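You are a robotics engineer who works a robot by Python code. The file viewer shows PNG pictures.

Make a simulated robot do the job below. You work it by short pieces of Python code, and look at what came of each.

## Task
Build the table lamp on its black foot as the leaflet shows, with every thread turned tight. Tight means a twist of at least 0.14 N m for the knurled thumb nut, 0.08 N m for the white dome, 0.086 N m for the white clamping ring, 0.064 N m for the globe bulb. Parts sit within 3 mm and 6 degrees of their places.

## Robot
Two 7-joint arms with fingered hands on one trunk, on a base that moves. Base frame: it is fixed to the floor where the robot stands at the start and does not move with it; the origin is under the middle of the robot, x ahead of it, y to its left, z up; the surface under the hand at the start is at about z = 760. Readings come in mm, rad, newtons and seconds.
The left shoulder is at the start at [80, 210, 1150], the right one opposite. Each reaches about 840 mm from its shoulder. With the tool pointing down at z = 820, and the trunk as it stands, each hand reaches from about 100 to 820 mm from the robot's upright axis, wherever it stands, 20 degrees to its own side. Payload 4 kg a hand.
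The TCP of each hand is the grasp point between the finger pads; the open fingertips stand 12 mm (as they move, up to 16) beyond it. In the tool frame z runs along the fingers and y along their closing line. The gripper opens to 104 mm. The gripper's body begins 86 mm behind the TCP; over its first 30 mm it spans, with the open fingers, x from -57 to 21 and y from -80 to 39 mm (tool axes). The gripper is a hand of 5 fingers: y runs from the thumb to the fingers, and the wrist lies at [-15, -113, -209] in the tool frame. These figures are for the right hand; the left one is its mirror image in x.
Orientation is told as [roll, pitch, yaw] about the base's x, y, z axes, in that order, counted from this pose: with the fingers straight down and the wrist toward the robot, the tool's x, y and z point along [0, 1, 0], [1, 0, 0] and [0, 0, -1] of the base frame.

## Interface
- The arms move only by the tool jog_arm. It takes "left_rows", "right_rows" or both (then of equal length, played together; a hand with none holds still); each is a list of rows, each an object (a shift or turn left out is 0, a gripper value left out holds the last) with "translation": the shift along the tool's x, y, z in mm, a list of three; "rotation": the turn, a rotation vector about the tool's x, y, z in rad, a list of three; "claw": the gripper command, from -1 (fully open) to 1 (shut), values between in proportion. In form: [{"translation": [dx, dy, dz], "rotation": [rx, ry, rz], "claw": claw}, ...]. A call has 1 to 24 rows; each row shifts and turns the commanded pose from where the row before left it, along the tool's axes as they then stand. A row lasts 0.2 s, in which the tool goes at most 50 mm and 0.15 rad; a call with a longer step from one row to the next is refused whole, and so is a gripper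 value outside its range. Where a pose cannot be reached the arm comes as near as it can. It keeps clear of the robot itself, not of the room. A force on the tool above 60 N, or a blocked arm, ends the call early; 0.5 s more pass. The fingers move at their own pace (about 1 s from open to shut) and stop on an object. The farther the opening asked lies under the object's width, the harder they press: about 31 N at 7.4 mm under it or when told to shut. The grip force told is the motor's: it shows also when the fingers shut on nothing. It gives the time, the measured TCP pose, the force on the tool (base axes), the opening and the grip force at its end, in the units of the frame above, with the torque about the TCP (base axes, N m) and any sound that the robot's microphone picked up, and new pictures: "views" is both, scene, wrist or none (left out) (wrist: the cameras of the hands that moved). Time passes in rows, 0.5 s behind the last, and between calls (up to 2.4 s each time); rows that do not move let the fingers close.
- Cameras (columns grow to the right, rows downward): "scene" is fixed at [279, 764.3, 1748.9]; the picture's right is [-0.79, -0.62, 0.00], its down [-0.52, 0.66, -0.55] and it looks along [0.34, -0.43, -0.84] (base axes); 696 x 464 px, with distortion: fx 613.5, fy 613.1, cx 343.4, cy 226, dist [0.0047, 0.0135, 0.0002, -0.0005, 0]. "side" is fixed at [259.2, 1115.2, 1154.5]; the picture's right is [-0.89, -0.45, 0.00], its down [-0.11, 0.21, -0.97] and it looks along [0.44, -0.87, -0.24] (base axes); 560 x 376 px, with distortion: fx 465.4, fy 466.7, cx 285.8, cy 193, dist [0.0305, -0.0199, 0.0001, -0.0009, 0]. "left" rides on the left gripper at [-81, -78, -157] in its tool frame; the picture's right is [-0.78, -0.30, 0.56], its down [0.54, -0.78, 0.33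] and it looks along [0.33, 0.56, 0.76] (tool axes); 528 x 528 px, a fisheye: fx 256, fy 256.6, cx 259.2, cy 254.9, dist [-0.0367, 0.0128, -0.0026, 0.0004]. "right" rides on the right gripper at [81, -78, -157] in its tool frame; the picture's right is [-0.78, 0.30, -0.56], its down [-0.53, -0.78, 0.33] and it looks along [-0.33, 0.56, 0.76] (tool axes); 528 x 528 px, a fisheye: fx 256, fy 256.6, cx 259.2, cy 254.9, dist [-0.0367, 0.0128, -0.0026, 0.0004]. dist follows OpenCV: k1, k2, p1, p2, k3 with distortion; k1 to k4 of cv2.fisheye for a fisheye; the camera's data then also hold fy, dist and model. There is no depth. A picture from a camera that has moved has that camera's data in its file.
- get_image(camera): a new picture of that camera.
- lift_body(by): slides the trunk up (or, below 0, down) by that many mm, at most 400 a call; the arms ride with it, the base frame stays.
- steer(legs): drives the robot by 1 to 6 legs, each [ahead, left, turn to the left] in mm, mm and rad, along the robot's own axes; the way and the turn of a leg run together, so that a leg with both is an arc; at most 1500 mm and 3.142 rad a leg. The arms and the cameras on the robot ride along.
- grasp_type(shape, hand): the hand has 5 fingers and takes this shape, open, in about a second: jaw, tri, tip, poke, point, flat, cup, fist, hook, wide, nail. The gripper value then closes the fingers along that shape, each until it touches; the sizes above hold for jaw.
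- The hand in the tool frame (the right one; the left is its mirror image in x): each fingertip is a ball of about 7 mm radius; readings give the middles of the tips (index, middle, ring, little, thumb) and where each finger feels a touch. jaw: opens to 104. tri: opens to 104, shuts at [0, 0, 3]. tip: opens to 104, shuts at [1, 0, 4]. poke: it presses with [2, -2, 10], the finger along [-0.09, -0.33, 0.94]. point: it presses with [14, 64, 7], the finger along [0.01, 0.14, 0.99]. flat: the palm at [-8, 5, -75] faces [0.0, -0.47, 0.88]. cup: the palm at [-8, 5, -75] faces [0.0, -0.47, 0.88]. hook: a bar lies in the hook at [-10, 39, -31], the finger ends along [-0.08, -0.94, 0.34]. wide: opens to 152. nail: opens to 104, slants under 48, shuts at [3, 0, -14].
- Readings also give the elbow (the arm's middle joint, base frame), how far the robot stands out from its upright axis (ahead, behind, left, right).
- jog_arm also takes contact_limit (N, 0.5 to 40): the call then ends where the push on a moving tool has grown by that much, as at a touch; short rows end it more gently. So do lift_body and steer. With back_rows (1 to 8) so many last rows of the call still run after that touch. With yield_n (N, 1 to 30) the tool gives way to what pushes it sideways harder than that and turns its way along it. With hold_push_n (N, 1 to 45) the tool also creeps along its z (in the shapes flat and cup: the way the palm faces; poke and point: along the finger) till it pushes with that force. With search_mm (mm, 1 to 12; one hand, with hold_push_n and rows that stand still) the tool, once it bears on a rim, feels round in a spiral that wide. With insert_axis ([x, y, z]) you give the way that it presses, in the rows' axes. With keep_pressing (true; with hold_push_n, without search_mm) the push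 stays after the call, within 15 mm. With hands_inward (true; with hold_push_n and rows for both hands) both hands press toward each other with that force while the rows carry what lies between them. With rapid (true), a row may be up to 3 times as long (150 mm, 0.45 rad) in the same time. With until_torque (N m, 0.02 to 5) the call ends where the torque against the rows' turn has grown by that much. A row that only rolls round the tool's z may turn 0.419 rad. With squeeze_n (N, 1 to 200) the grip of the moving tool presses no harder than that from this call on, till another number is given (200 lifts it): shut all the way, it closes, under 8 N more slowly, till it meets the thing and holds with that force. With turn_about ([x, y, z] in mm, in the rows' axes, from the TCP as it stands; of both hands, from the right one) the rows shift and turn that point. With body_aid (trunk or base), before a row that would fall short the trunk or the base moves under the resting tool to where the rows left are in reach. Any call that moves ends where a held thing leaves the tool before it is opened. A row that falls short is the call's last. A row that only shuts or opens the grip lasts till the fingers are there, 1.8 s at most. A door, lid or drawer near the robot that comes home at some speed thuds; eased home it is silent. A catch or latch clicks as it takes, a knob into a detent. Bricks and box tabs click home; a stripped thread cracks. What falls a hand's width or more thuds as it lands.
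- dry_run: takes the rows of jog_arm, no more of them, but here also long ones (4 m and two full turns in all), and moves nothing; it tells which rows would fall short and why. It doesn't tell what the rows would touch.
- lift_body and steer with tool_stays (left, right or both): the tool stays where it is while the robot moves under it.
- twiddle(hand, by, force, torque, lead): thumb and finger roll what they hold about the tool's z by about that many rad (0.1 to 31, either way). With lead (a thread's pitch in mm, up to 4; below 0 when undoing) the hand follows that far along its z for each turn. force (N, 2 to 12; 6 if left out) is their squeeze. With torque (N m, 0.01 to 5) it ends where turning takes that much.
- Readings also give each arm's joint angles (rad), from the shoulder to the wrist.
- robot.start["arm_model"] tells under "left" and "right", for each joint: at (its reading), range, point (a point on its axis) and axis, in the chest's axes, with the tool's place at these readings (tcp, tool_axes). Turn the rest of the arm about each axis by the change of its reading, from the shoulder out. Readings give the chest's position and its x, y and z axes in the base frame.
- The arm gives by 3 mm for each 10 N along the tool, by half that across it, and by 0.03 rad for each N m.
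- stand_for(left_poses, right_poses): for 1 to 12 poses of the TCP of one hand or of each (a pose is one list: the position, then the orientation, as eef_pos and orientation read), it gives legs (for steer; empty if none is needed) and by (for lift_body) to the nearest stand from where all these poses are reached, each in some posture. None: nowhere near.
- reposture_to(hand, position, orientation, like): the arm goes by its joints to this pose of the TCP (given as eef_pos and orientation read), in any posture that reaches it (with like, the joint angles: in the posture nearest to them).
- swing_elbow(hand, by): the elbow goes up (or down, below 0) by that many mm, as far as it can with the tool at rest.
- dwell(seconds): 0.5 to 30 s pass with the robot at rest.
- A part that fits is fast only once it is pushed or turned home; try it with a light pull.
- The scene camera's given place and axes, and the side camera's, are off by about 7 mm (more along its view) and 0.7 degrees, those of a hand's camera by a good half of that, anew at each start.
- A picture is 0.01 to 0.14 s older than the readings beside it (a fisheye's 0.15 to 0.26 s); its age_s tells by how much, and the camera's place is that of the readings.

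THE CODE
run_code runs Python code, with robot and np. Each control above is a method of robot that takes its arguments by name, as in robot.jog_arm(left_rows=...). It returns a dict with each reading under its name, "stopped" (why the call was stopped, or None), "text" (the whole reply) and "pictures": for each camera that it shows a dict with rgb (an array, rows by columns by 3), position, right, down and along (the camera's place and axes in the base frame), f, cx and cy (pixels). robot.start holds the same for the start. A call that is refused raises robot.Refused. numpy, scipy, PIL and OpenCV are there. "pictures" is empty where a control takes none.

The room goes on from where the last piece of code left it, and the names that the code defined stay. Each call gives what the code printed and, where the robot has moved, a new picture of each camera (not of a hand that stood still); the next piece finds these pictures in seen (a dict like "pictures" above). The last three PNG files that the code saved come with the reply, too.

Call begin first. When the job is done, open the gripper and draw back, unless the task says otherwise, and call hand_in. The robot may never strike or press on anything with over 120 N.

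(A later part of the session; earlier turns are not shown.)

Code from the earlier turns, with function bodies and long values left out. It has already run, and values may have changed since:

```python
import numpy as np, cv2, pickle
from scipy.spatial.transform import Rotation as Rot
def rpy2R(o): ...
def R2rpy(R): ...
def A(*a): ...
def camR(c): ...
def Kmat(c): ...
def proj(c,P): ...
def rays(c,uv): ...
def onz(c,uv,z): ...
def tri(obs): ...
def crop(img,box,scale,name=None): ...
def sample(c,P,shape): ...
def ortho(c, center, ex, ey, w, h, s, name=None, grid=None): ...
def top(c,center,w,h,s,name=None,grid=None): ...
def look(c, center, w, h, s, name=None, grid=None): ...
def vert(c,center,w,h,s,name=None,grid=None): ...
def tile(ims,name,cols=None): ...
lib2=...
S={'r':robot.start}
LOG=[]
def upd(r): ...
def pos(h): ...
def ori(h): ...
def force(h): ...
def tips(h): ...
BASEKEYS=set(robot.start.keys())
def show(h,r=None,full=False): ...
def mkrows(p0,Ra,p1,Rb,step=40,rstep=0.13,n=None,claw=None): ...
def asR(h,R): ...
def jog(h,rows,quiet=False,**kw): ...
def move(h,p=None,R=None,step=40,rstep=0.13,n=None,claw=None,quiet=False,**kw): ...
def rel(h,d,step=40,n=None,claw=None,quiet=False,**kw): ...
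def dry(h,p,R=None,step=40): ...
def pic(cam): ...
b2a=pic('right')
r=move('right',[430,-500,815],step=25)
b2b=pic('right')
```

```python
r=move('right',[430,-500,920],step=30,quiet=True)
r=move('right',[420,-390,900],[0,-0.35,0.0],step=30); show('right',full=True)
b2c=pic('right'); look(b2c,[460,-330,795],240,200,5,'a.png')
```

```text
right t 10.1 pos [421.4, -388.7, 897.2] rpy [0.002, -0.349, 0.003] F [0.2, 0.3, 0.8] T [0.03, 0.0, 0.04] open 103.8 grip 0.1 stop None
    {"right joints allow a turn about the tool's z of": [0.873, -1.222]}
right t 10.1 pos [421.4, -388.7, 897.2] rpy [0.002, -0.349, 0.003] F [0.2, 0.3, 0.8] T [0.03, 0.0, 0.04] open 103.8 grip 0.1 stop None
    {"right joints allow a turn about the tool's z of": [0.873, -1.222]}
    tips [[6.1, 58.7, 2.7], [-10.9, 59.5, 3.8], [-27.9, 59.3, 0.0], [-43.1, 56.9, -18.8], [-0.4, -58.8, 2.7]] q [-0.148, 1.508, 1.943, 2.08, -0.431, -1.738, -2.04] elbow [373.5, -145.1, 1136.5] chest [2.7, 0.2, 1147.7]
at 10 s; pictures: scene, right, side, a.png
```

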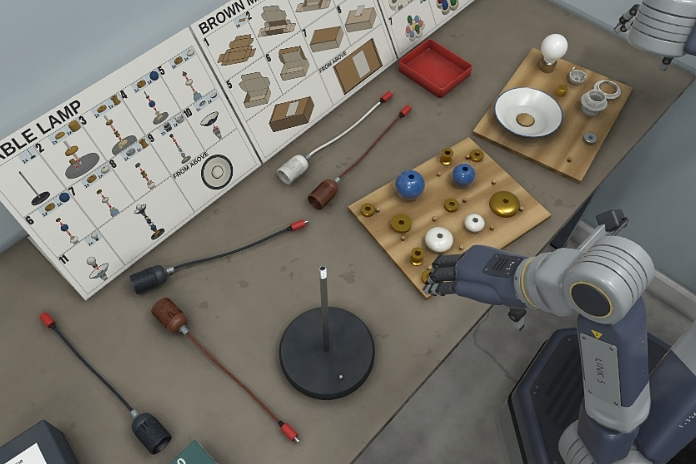

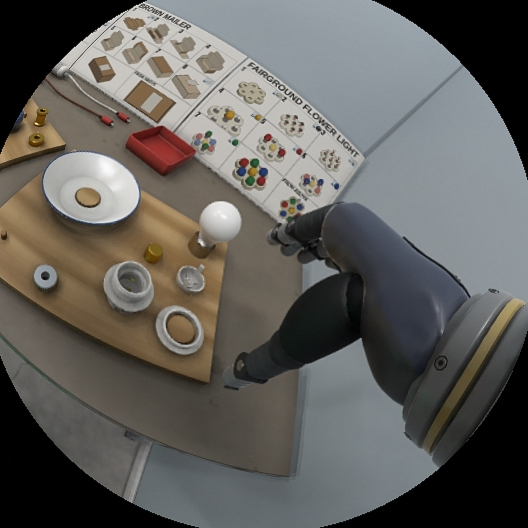

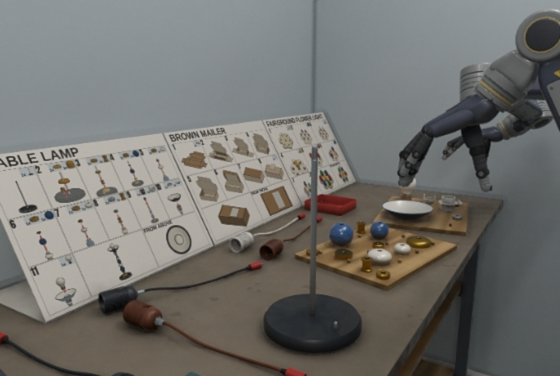

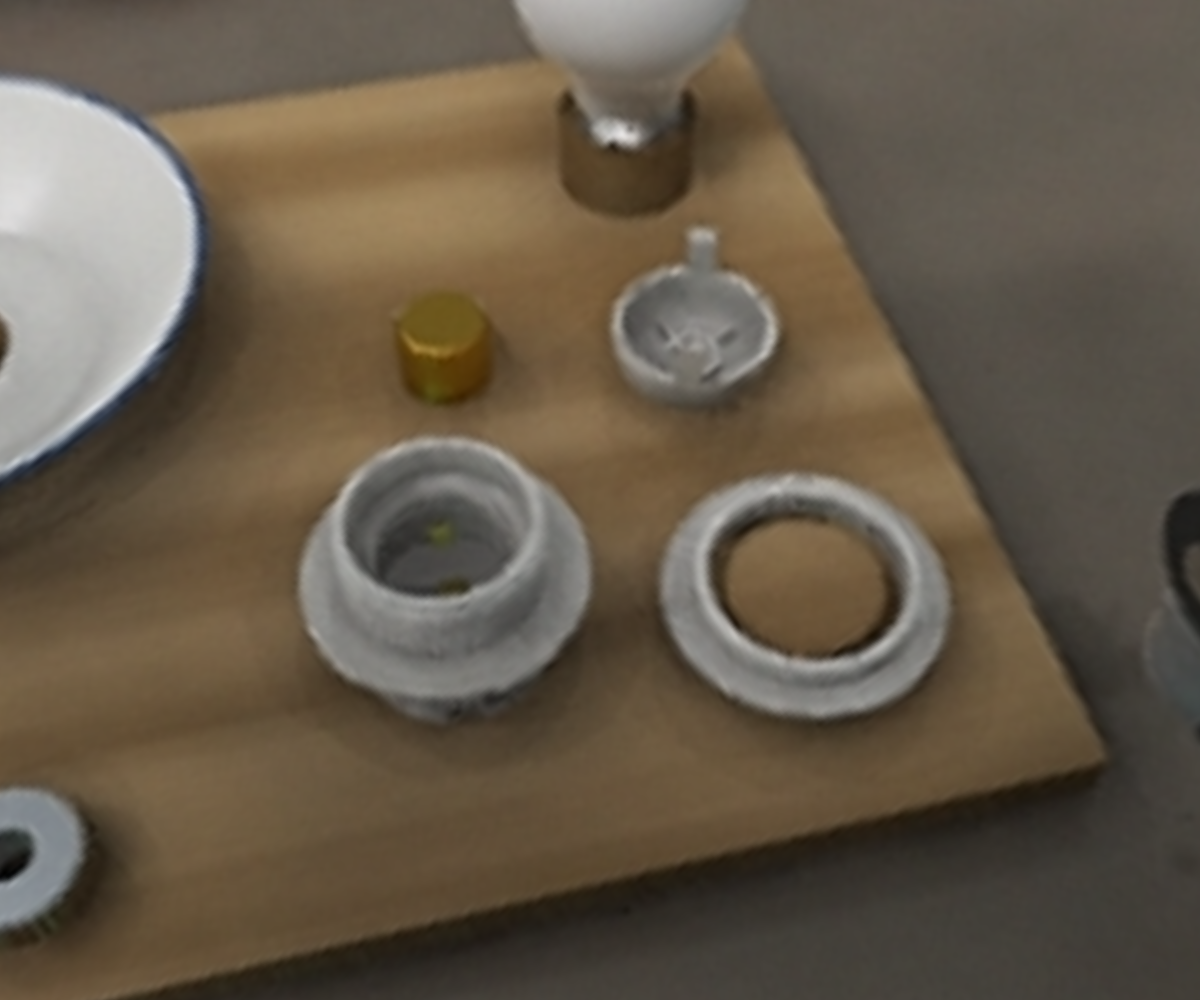

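```python
r=move('right',[380,-260,1000],[0,0,0],step=35); show('right',full=True)
r=upd(robot.lift_body(by=170)); show('left',full=True); show('right',full=True)
b1top=pic('left')
r=upd(robot.steer(legs=[[0,380,0]])); print(r['text'])
```

```text
right t 11.7 pos [379.8, -260.8, 1002.0] rpy [0.003, 0.001, -0.008] F [0.1, -0.5, 0.7] T [0.02, -0.02, 0.0] open 103.8 grip 0.0 stop None
    {"right joints allow a turn about the tool's z of": [3.142, -1.047]}
right t 11.7 pos [379.8, -260.8, 1002.0] rpy [0.003, 0.001, -0.008] F [0.1, -0.5, 0.7] T [0.02, -0.02, 0.0] open 103.8 grip 0.0 stop None
    {"right joints allow a turn about the tool's z of": [3.142, -1.047]}
    tips [[6.1, 58.7, 2.7], [-10.9, 59.5, 3.8], [-27.9, 59.3, 0.0], [-43.1, 56.9, -18.8], [-0.4, -58.8, 2.7]] q [-0.841, 1.742, 1.311, 2.314, -1.227, -1.585, -1.466] elbow [259.7, 22.6, 1197.5] chest [1.6, 1.0, 1148.9]
left t 14.4 pos [367.6, 357.2, 1164.7] rpy [-0.002, 0.002, 0.0] F [-0.3, 0.6, 0.2] T [0.0, 0.0, 0.0] open 103.9 grip 0.0 stop None
    tips [[-6.7, 58.2, 3.1], [10.9, 59.4, 3.6], [28.3, 59.9, -0.1], [42.7, 56.5, -19.3], [0.5, -58.4, 2.0]] q [1.304, 0.833, -0.613, 2.182, 0.986, -2.012, 0.11] elbow [124.7, 416.5, 1105.5] chest [0.9, 0.9, 1319.0]
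right t 14.4 pos [379.0, -259.6, 1171.7] rpy [0.001, -0.001, -0.007] F [-1.0, -0.3, 0.0] T [-0.03, -0.02, -0.02] open 103.8 grip 0.0 stop None
    tips [[6.1, 58.7, 2.7], [-10.9, 59.5, 3.8], [-27.9, 59.3, 0.0], [-43.1, 56.9, -18.8], [-0.4, -58.8, 2.7]] q [-0.845, 1.747, 1.314, 2.316, -1.229, -1.58, -1.47] elbow [263.3, 25.2, 1367.5] chest [0.9, 0.9, 1319.0]
time: 17.5
left_eef_pos: [366.4, 737.6, 1164.0]
left_orientation: [-0.003, 0.002, 0.003]
left_ft_force: [-0.1, 0.0, -0.4]
left_ft_torque: [-0.02, -0.04, 0.0]
left_opening: 103.9
left_gripper_force: 0.0
left_shape: jaw
left_fingertips: [[-6.7, 58.2, 3.1], [10.9, 59.4, 3.6], [28.3, 59.9, -0.1], [42.7, 56.5, -19.3], [0.5, -58.4, 2.0]]
left_joint angles: [1.302, 0.834, -0.611, 2.182, 0.988, -2.014, 0.113]
left_elbow: [123.7, 796.7, 1103.4]
right_eef_pos: [380.7, 123.2, 1172.6]
right_orientation: [0.001, 0.0, -0.003]
right_ft_force: [-0.3, 0.0, 0.0]
right_ft_torque: [0.02, 0.0, -0.02]
right_opening: 103.8
right_gripper_force: 0.1
right_shape: jaw
right_fingertips: [[6.1, 58.7, 2.7], [-10.9, 59.5, 3.8], [-27.9, 59.3, 0.0], [-43.1, 56.9, -18.8], [-0.4, -58.8, 2.7]]
right_joint angles: [-0.846, 1.749, 1.311, 2.314, -1.23, -1.58, -1.468]
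right_elbow: [261.2, 403.2, 1370.3]
trunk travel left (down, up): [-695.0, 145.0]
robot x, y, heading: [-0.3, 379.5, 0.004]
stands out: [456.0, 270.0, 492.0, 321.0]
chest position: [0.7, 384.0, 1319.4]
chest axes: [[1.0, 0.0033, -0.0018], [-0.0033, 1.0, -0.0023], [0.0018, 0.0023, 1.0]]
at 17 s; pictures: scene, right, left, side
```

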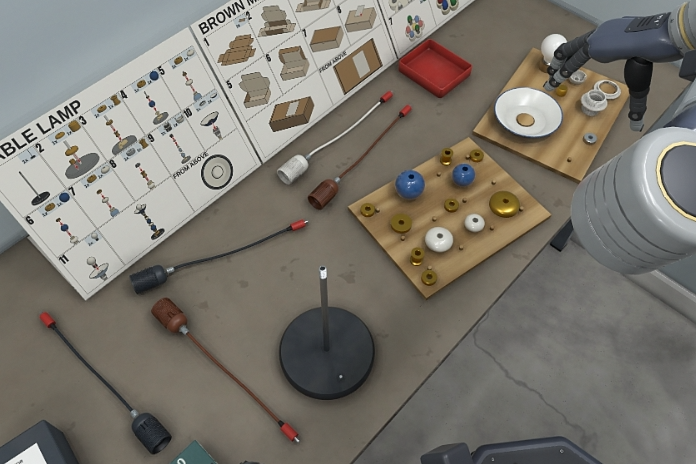

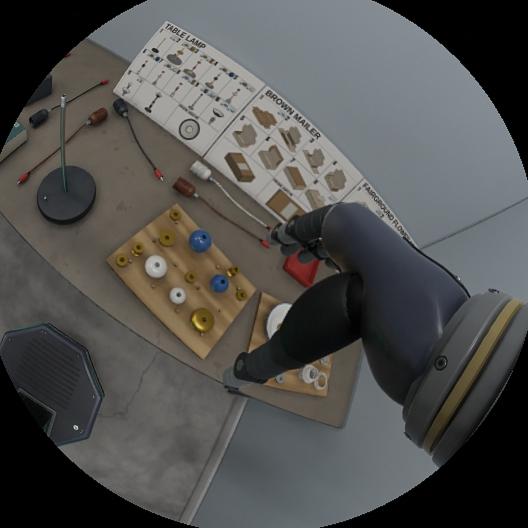

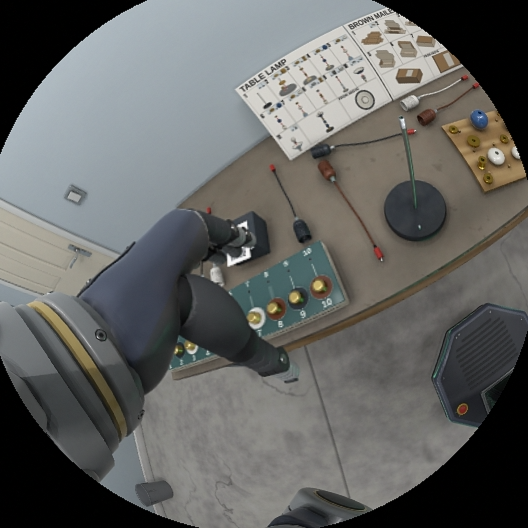

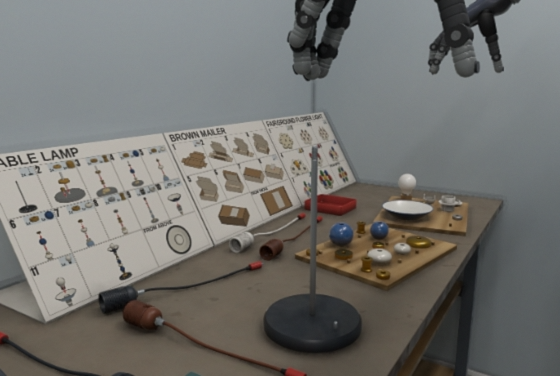

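```python
C1={'scene':pic('scene'),'side':pic('side'),'left':pic('left'),'right':pic('right')}
r=upd(robot.steer(legs=[[85,0,0]])); print(r['stopped'],r['robot x, y, heading'])
r=upd(robot.lift_body(by=-70)); 
dry('right',[700,200,1000],[0,0,-0.2])
r=move('right',[700,200,1000],[0,0,-0.2],claw=0.5); show('right',full=True)
dry('right',[850,260,900],[0,0,-0.25])
```

```text
None [82.8, 382.5, 0.005]
every row is in reach
right fingertips at the last pose, as now bent (base frame): [[758.0, 192.0, 995.0], [755.0, 175.0, 994.0], [752.0, 158.0, 998.0], [747.0, 144.0, 1017.0], [642.0, 209.0, 996.0]]
right t 23.2 pos [701.1, 195.8, 996.6] rpy [-0.002, -0.003, -0.199] F [0.2, -0.9, 0.3] T [-0.02, 0.05, -0.02] open 25.1 grip 0.0 stop None
    {"right joints allow a turn about the tool's z of": [1.92, -2.094]}
right t 23.2 pos [701.1, 195.8, 996.6] rpy [-0.002, -0.003, -0.199] F [0.2, -0.9, 0.3] T [-0.02, 0.05, -0.02] open 25.1 grip 0.0 stop None
    {"right joints allow a turn about the tool's z of": [1.92, -2.094]}
    tips [[5.7, 20.4, 3.6], [-11.0, 19.5, 4.2], [-26.7, 21.3, -0.1], [-42.2, 23.2, -11.8], [0.4, -20.9, 2.7]] q [-0.805, 1.459, 1.6, 1.454, -1.134, -0.955, -0.564] elbow [357.7, 399.5, 1217.0] chest [87.9, 381.4, 1249.7]
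every row is in reach
right fingertips at the last pose, as now bent (base frame): [[869.0, 263.0, 897.0], [865.0, 246.0, 897.0], [862.0, 230.0, 901.0], [860.0, 215.0, 913.0], [828.0, 267.0, 898.0]]
at 23 s; pictures: scene, right, left, side
```

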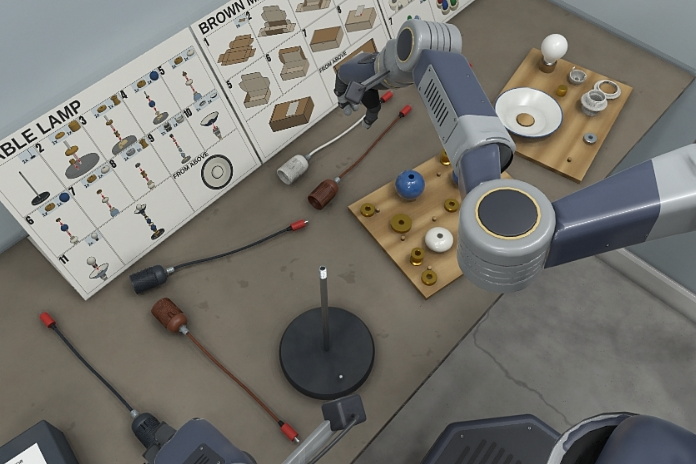

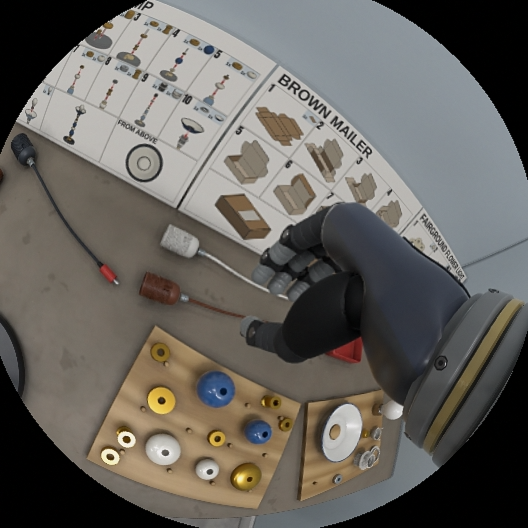

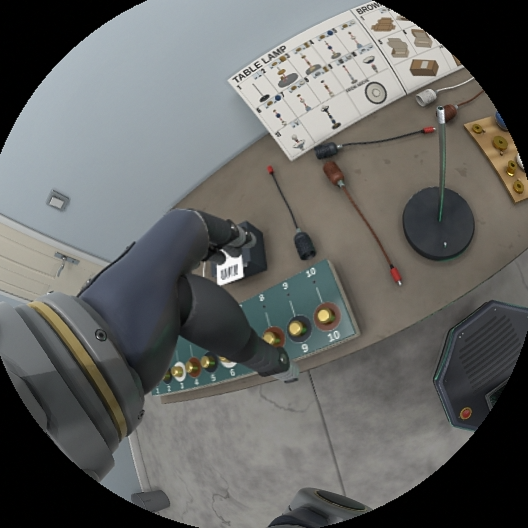

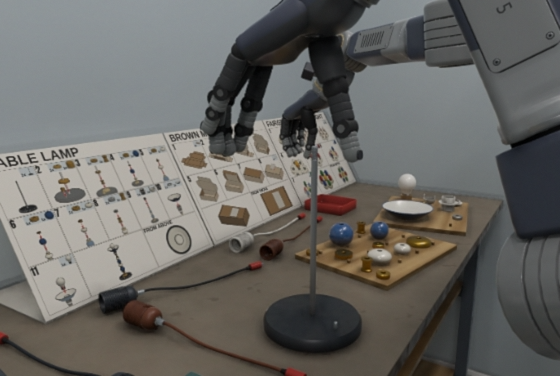

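```python
r=move('right',[790,240,940],[0,0,-0.2],step=30); show('right',full=True)
r=move('right',[850,270,900],[0,0,-0.2],step=25); show('right',full=True)
lf1=pic('right')
BL=A(932,669,764);BR=A(896,251,764);TR=A(1041,239,1020)
lex=(BR-BL)/np.linalg.norm(BR-BL); ley=(BR-TR); ley-=lex*(ley@lex); LH=np.linalg.norm(ley); ley/=LH; LW=np.linalg.norm(BR-BL); TL=BL-ley*LH
print(LW,LH)
def leaf(c,u0,v0,u1,v1,s,name=None): return ortho(c,TL+lex*(u0+u1)/2+ley*(v0+v1)/2,lex,ley,u1-u0,v1-v0,s,name)
leaf(lf1,140,0,430,300,4,'a.png');
```

```text
right t 24.6 pos [789.8, 240.4, 941.4] rpy [-0.001, 0.003, -0.2] F [-0.3, 0.1, -0.2] T [0.03, 0.0, 0.0] open 25.2 grip 0.0 stop None
    {"right joints allow a turn about the tool's z of": [0.873, -1.222]}
right t 24.6 pos [789.8, 240.4, 941.4] rpy [-0.001, 0.003, -0.2] F [-0.3, 0.1, -0.2] T [0.03, 0.0, 0.0] open 25.2 grip 0.0 stop None
    {"right joints allow a turn about the tool's z of": [0.873, -1.222]}
    tips [[5.7, 20.4, 3.6], [-11.0, 19.5, 4.2], [-26.7, 21.3, -0.1], [-42.2, 23.2, -11.8], [0.4, -20.9, 2.7]] q [-0.602, 1.346, 1.548, 0.89, -1.3, -0.806, -0.131] elbow [394.3, 353.7, 1186.5] chest [87.5, 380.9, 1253.1]
right t 26.7 pos [848.1, 269.4, 900.8] rpy [0.0, 0.001, -0.202] F [0.6, 0.0, 0.6] T [0.01, 0.0, 0.0] open 25.2 grip 0.0 stop None
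    {"right joints allow a turn about the tool's z of": [0.175, -0.524]}
right t 26.7 pos [848.1, 269.4, 900.8] rpy [0.0, 0.001, -0.202] F [0.6, 0.0, 0.6] T [0.01, 0.0, 0.0] open 25.2 grip 0.0 stop None
    {"right joints allow a turn about the tool's z of": [0.175, -0.524]}
    tips [[5.7, 20.4, 3.6], [-11.0, 19.5, 4.2], [-26.7, 21.3, -0.1], [-42.2, 23.2, -11.8], [0.4, -20.9, 2.7]] q [-0.278, 1.304, 1.326, 0.19, -1.534, -0.745, 0.426] elbow [436.7, 269.7, 1170.3] chest [87.9, 380.9, 1253.1]
419.5473751556551 294.4567261454921
at 27 s; pictures: scene, right, side, a.png
```

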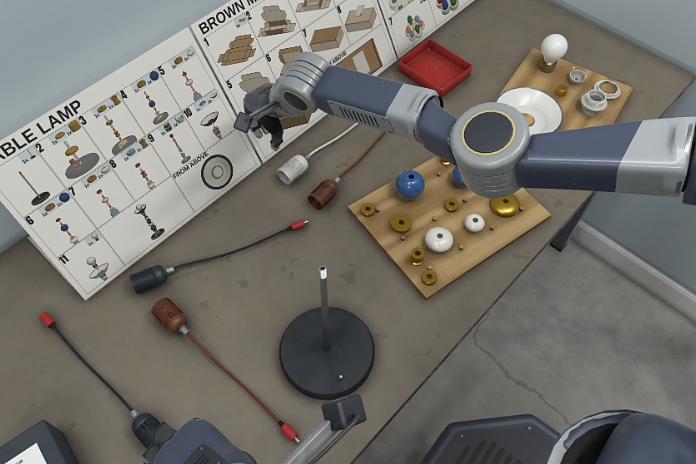

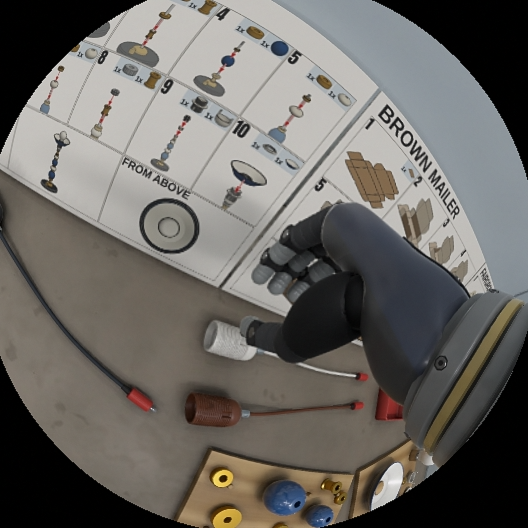

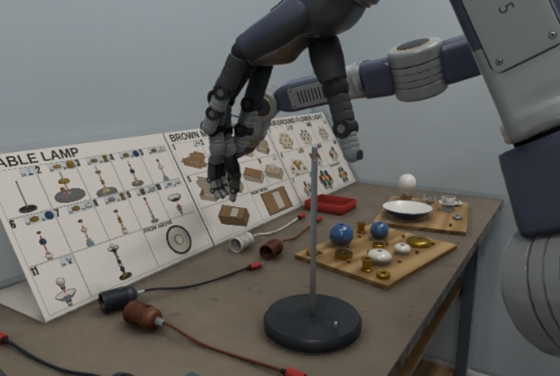

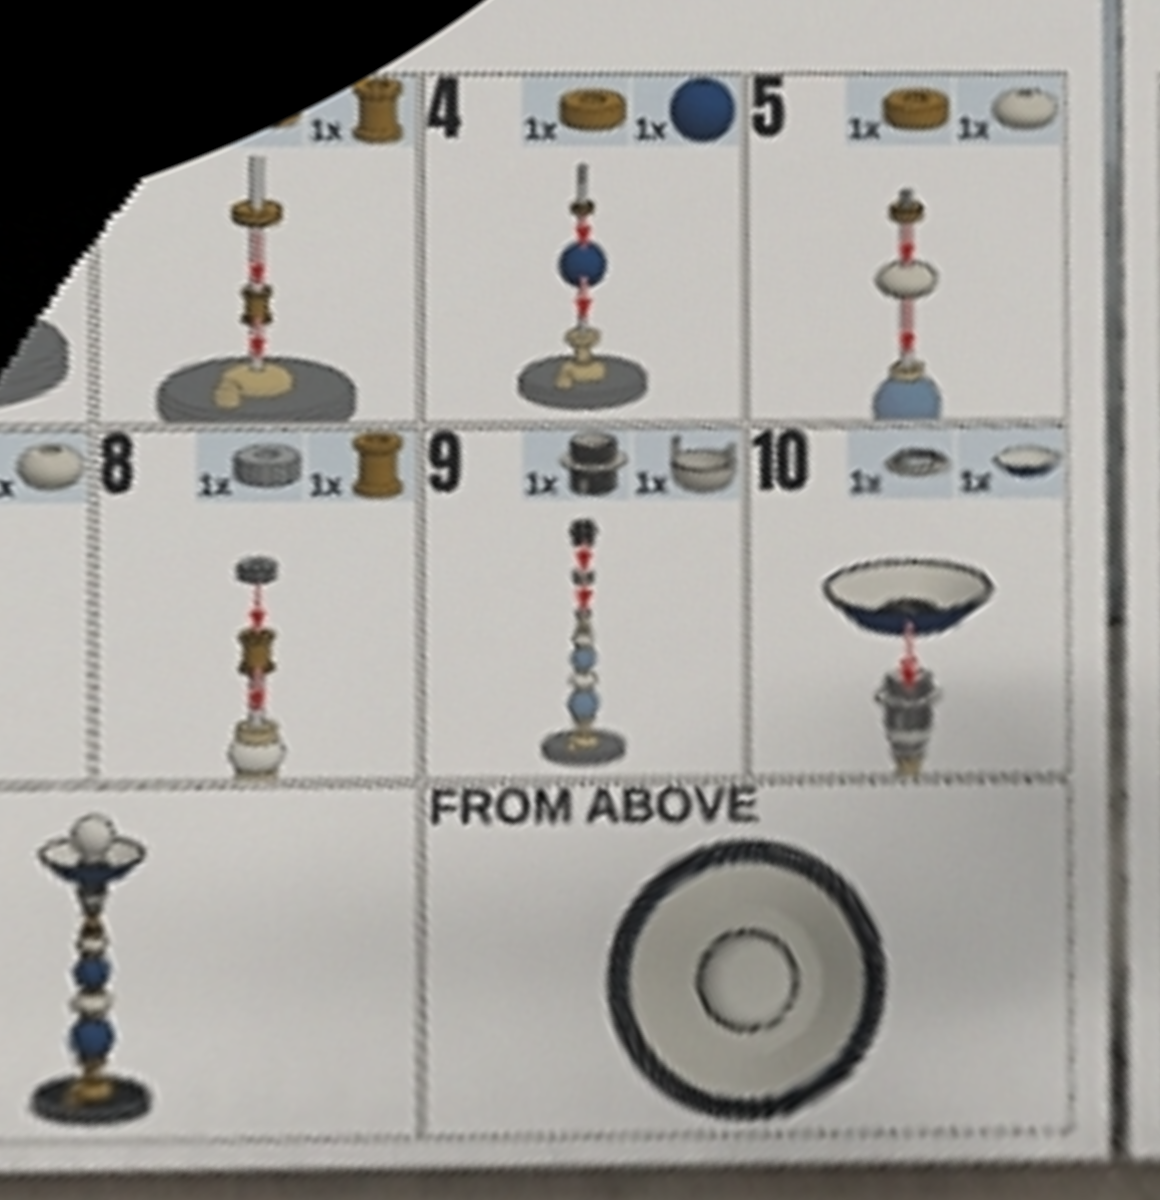

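```python
r=move('right',[620,160,1000],[0,0,-0.1],step=35); show('right',full=True)
r=move('left',[700,730,1000],[0,0,0.0],claw=0.5,step=35); show('left',full=True)
dry('left',[850,690,900],[0,0,0.1])
r=move('left',[850,690,900],[0,0,0.1],step=25); show('left',full=True)
lf2=pic('left'); leaf(lf2,-10,0,280,300,4,'a.png');
```

```text
right t 29.4 pos [621.9, 161.3, 997.3] rpy [0.006, -0.004, -0.099] F [-0.1, -0.2, 0.0] T [0.01, 0.0, 0.0] open 25.2 grip 0.1 stop None
    {"right joints allow a turn about the tool's z of": [3.142, -2.793]}
right t 29.4 pos [621.9, 161.3, 997.3] rpy [0.006, -0.004, -0.099] F [-0.1, -0.2, 0.0] T [0.01, 0.0, 0.0] open 25.2 grip 0.1 stop None
    {"right joints allow a turn about the tool's z of": [3.142, -2.793]}
    tips [[5.7, 20.4, 3.6], [-11.0, 19.5, 4.2], [-26.7, 21.3, -0.1], [-42.2, 23.2, -11.8], [0.4, -20.9, 2.7]] q [-0.857, 1.47, 1.655, 1.799, -0.918, -1.114, -0.99] elbow [343.8, 410.5, 1220.6] chest [86.8, 381.7, 1251.4]
left t 32.2 pos [699.1, 728.0, 1000.3] rpy [-0.001, 0.002, 0.003] F [0.5, 0.1, 0.4] T [-0.02, 0.01, 0.05] open 24.7 grip 0.1 stop None
    {"left joints allow a turn about the tool's z of": [1.396, -2.269]}
left t 32.2 pos [699.1, 728.0, 1000.3] rpy [-0.001, 0.002, 0.003] F [0.5, 0.1, 0.4] T [-0.02, 0.01, 0.05] open 24.7 grip 0.1 stop None
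    {"left joints allow a turn about the tool's z of": [1.396, -2.269]}
    tips [[-6.3, 19.6, 4.4], [10.6, 19.8, 4.2], [26.6, 20.4, 0.6], [42.4, 22.8, -11.9], [0.0, -21.2, 2.4]] q [0.834, 1.005, -0.866, 1.33, 0.714, -1.342, 0.101] elbow [317.8, 784.3, 1076.7] chest [86.6, 380.9, 1248.8]
every row is in reach
left fingertips at the last pose, as now bent (base frame): [[871.0, 687.0, 897.0], [869.0, 704.0, 897.0], [869.0, 720.0, 901.0], [869.0, 736.0, 913.0], [829.0, 689.0, 898.0]]
left t 34.4 pos [852.7, 691.2, 901.1] rpy [0.002, 0.001, 0.095] F [-0.1, -0.6, -0.7] T [0.01, -0.01, -0.01] open 24.7 grip 0.0 stop None
    {"left joints allow a turn about the tool's z of": [0.0, -0.349]}
left t 34.4 pos [852.7, 691.2, 901.1] rpy [0.002, 0.001, 0.095] F [-0.1, -0.6, -0.7] T [0.01, -0.01, -0.01] open 24.7 grip 0.0 stop None
    {"left joints allow a turn about the tool's z of": [0.0, -0.349]}
    tips [[-6.3, 19.6, 4.4], [10.6, 19.8, 4.2], [26.6, 20.4, 0.6], [42.4, 22.8, -11.9], [0.0, -21.2, 2.4]] q [0.222, 1.293, -0.745, 0.127, 0.759, -0.74, -0.059] elbow [440.4, 666.1, 1154.2] chest [87.1, 380.8, 1248.8]
at 34 s; pictures: scene, right, left, side, a.png
```

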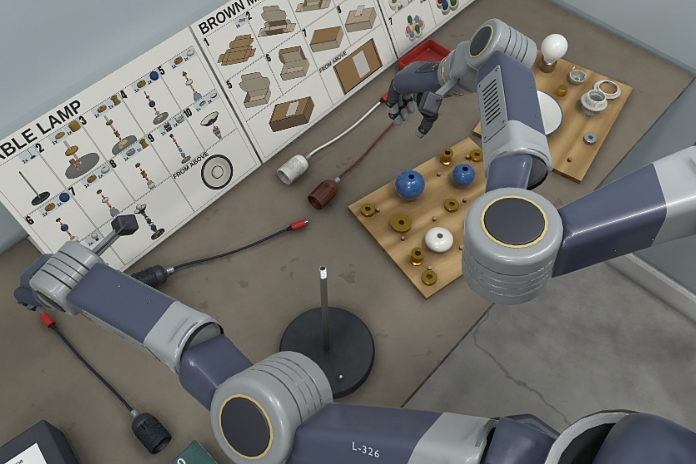

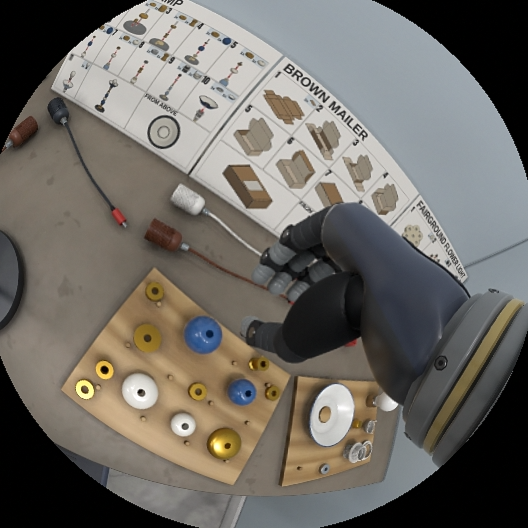

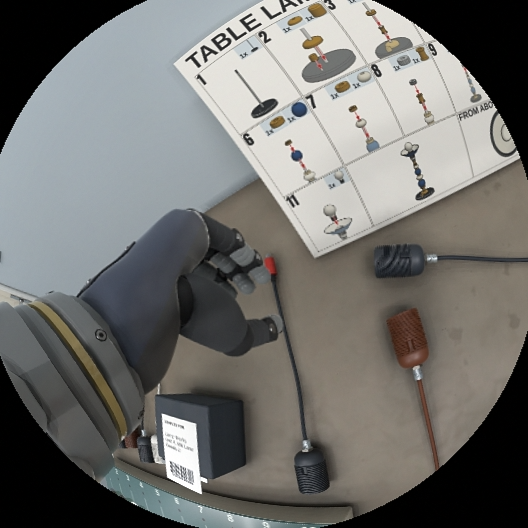

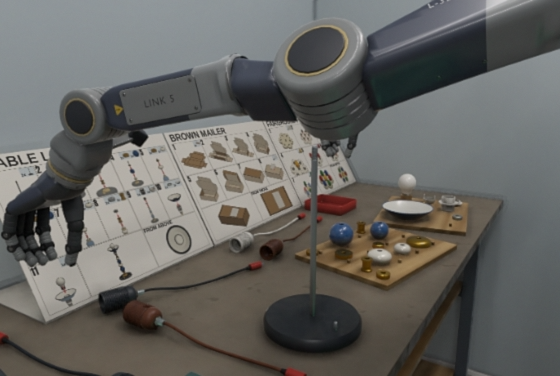

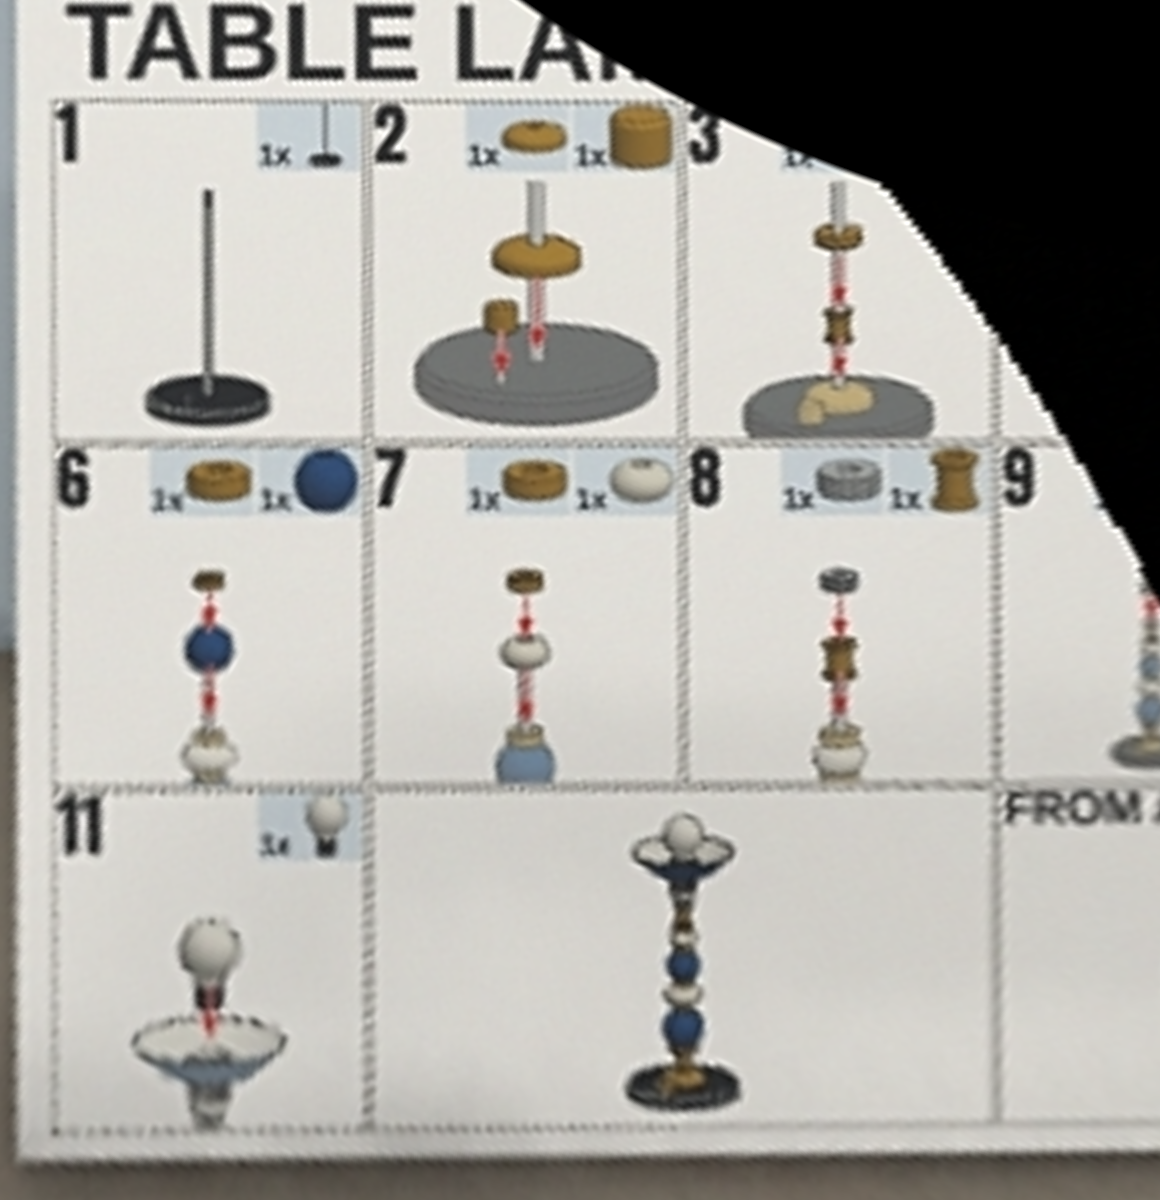

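```python
r=move('left',[868,625,925],[0,-0.25,-0.1],step=20); show('left',full=True)
lf3=pic('left'); leaf(lf3,80,10,340,200,5,'a.png'); leaf(lf3,130,195,210,290,10,'b.png');
```

```text
left t 36.3 pos [865.8, 621.6, 924.7] rpy [0.001, -0.25, -0.098] F [0.4, -0.6, 0.6] T [0.03, -0.02, -0.01] open 24.7 grip 0.1 stop None
    {"left joints allow a turn about the tool's z of": [0.349, -1.047]}
left t 36.3 pos [865.8, 621.6, 924.7] rpy [0.001, -0.25, -0.098] F [0.4, -0.6, 0.6] T [0.03, -0.02, -0.01] open 24.7 grip 0.1 stop None
    {"left joints allow a turn about the tool's z of": [0.349, -1.047]}
    tips [[-6.3, 19.6, 4.4], [10.6, 19.8, 4.2], [26.6, 20.4, 0.6], [42.4, 22.8, -11.9], [0.0, -21.2, 2.4]] q [0.335, 1.096, -0.824, 0.59, 0.728, -0.628, -0.023] elbow [406.8, 691.0, 1100.8] chest [88.6, 382.0, 1248.4]
at 36 s; pictures: scene, left, side, a.png, b.png
```

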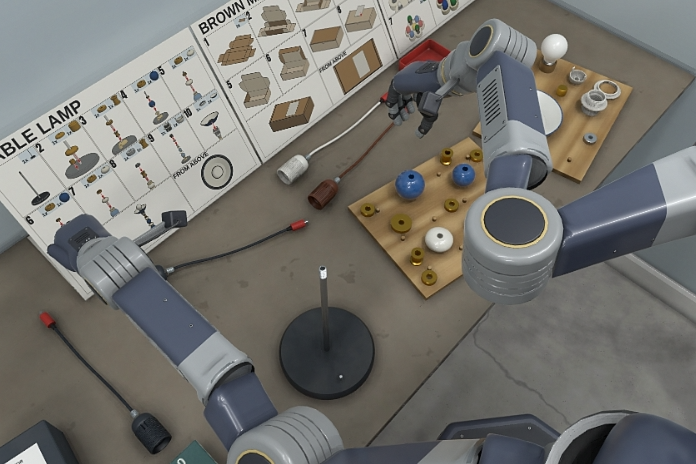

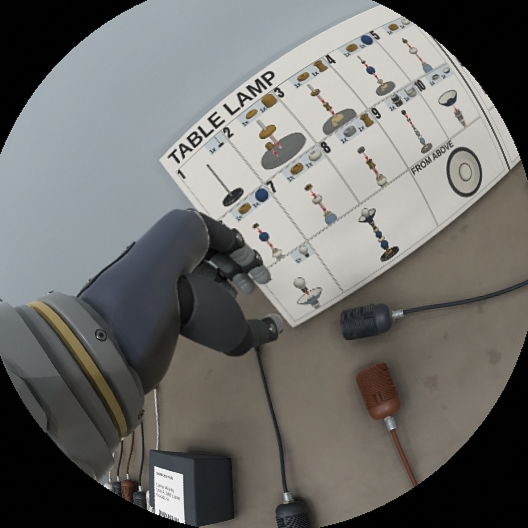

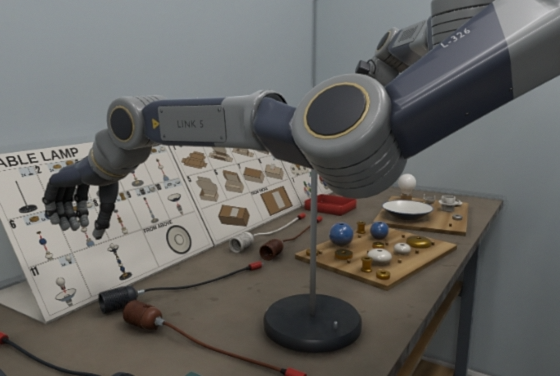

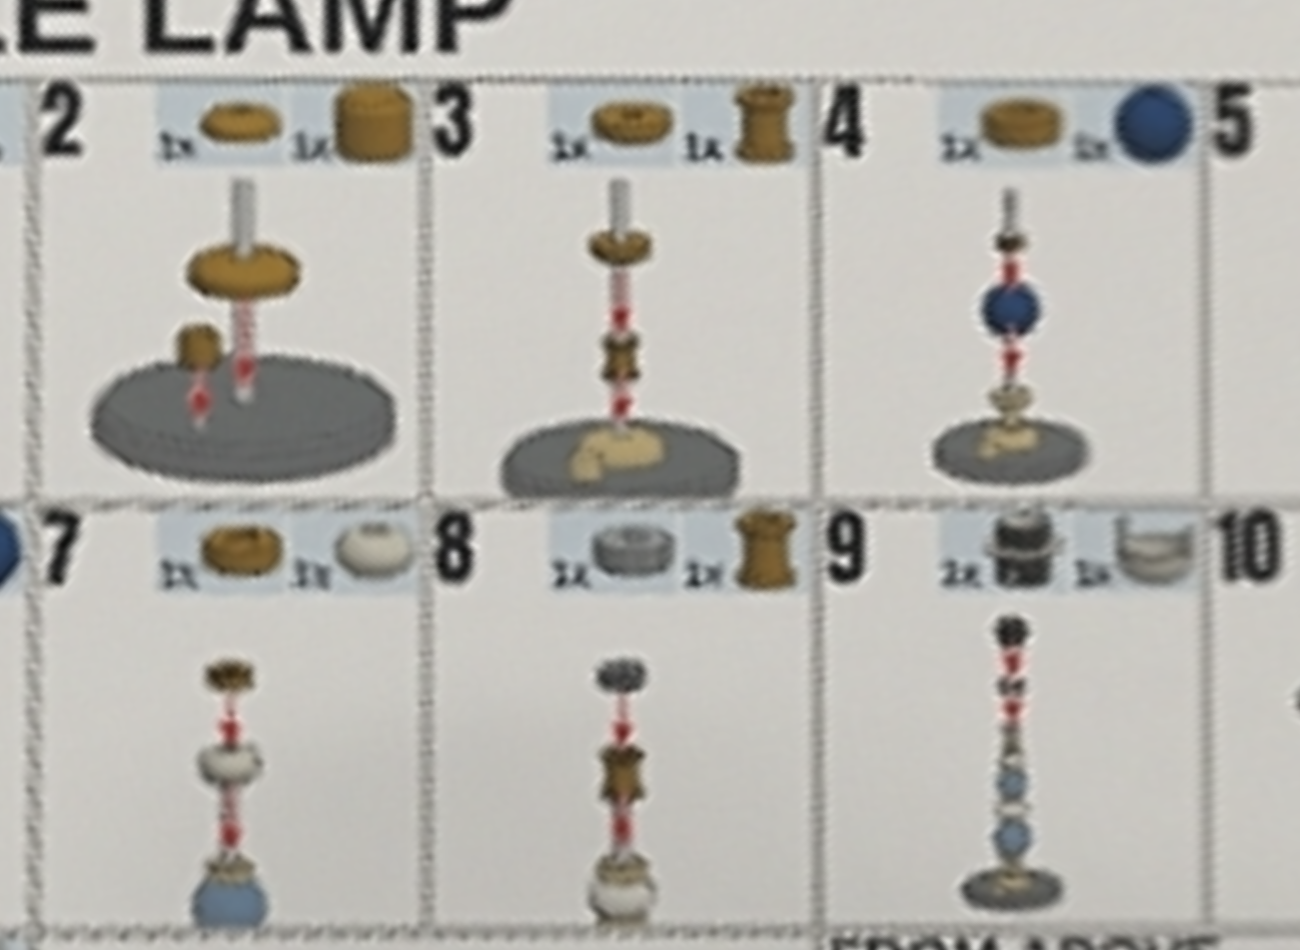

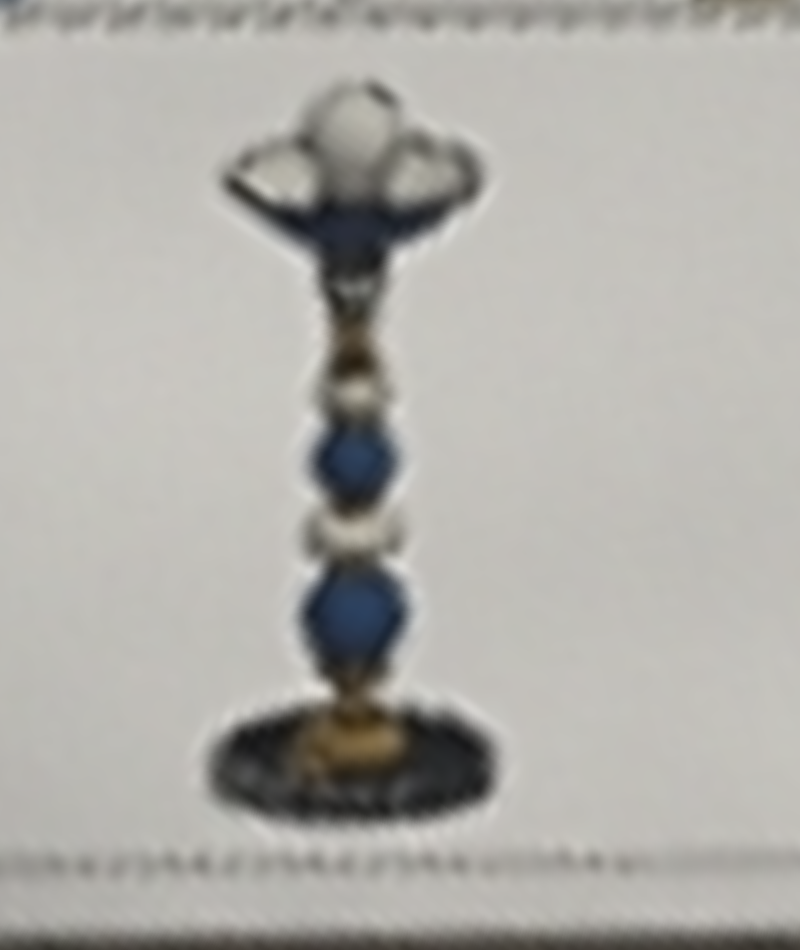

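```python
r=move('left',[720,720,1000],[0,0,0],step=30,quiet=True)
r=move('left',[520,720,1020],[0,0,0],step=30); show('left',full=True)
SH={}
ims=[]
for shp in ['tri','tip','nail']:
    r=upd(robot.grasp_type(shape=shp,hand='right')); print(shp,'open',r['right_opening'],r['right_fingertips'])
    for cl in [0.0,0.4,0.8]:
        r=jog('right',[{'claw':cl}],quiet=True); print(shp,cl,r['right_opening'],r['right_fingertips'])
        if cl==0.4: ims.append(crop(pic('right'),(180,170,420,430),2))
tile(ims,'a.png')
```

```text
left t 40.4 pos [522.6, 717.1, 1020.4] rpy [-0.003, 0.002, 0.007] F [-0.4, -0.5, -0.4] T [0.02, 0.02, 0.01] open 24.7 grip 0.1 stop None
    {"left joints allow a turn about the tool's z of": [3.316, -0.873]}
left t 40.4 pos [522.6, 717.1, 1020.4] rpy [-0.003, 0.002, 0.007] F [-0.4, -0.5, -0.4] T [0.02, 0.02, 0.01] open 24.7 grip 0.1 stop None
    {"left joints allow a turn about the tool's z of": [3.316, -0.873]}
    tips [[-6.3, 19.6, 4.4], [10.6, 19.8, 4.2], [26.6, 20.4, 0.6], [42.4, 22.8, -11.9], [0.0, -21.2, 2.4]] q [1.258, 0.691, -0.904, 2.037, 0.702, -1.7, 0.087] elbow [203.6, 767.0, 1012.6] chest [88.2, 381.9, 1250.2]
tri open 96.7 [[9.1, 56.0, 3.7], [-8.9, 58.2, 3.9], [-25.1, -6.9, -53.0], [-37.5, -9.0, -57.0], [-0.2, -58.9, 2.0]]
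tri 0.0 51.4 [[8.0, 33.1, 3.7], [-8.6, 33.3, 2.9], [-25.4, -7.1, -54.7], [-36.4, -7.5, -61.5], [-0.4, -32.2, 2.9]]
tri 0.4 32.9 [[9.1, 22.2, 3.6], [-9.7, 22.9, 2.4], [-24.5, -7.5, -55.7], [-36.4, -8.3, -61.4], [0.6, -22.9, 1.4]]
tri 0.8 9.7 [[8.2, 11.6, 4.4], [-8.9, 11.3, 3.3], [-24.5, -7.5, -55.7], [-36.4, -8.3, -61.4], [0.0, -12.0, 3.0]]
tip open 93.8 [[1.2, 53.5, 3.6], [-8.7, -4.9, -43.5], [-24.5, -7.5, -55.7], [-35.7, -8.8, -62.1], [0.2, -57.9, 2.2]]
tip 0.0 49.8 [[0.2, 32.3, 3.8], [-8.5, -4.0, -46.8], [-24.4, -7.7, -54.6], [-37.1, -8.0, -61.7], [0.4, -31.9, 3.2]]
tip 0.4 24.9 [[0.9, 16.4, 3.2], [-9.3, -3.9, -47.1], [-24.5, -7.6, -56.0], [-35.3, -8.3, -62.6], [-0.7, -18.3, 1.7]]
tip 0.8 8.6 [[1.8, 12.0, 3.6], [-8.7, -4.3, -46.7], [-25.1, -7.3, -54.6], [-36.3, -8.1, -60.1], [-0.1, -13.7, 3.1]]
nail open 92.0 [[-0.2, 57.2, 1.6], [-8.7, -4.3, -46.7], [-25.1, -7.3, -54.6], [-36.3, -8.1, -60.1], [-0.3, -59.0, 1.7]]
nail 0.0 52.6 [[0.4, 33.8, -11.0], [-8.7, -4.3, -46.7], [-24.6, -8.2, -56.1], [-35.7, -8.1, -62.2], [-0.4, -33.7, -12.0]]
nail 0.4 30.5 [[2.8, 22.1, -13.4], [-8.8, -4.3, -47.5], [-24.6, -8.2, -56.1], [-35.7, -8.1, -62.2], [2.5, -22.8, -15.1]]
nail 0.8 10.3 [[3.4, 11.6, -14.0], [-8.8, -4.3, -47.5], [-24.8, -6.8, -55.8], [-36.8, -8.3, -61.9], [2.0, -12.1, -14.7]]
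at 56 s; pictures: scene, right, left, side, a.png
```

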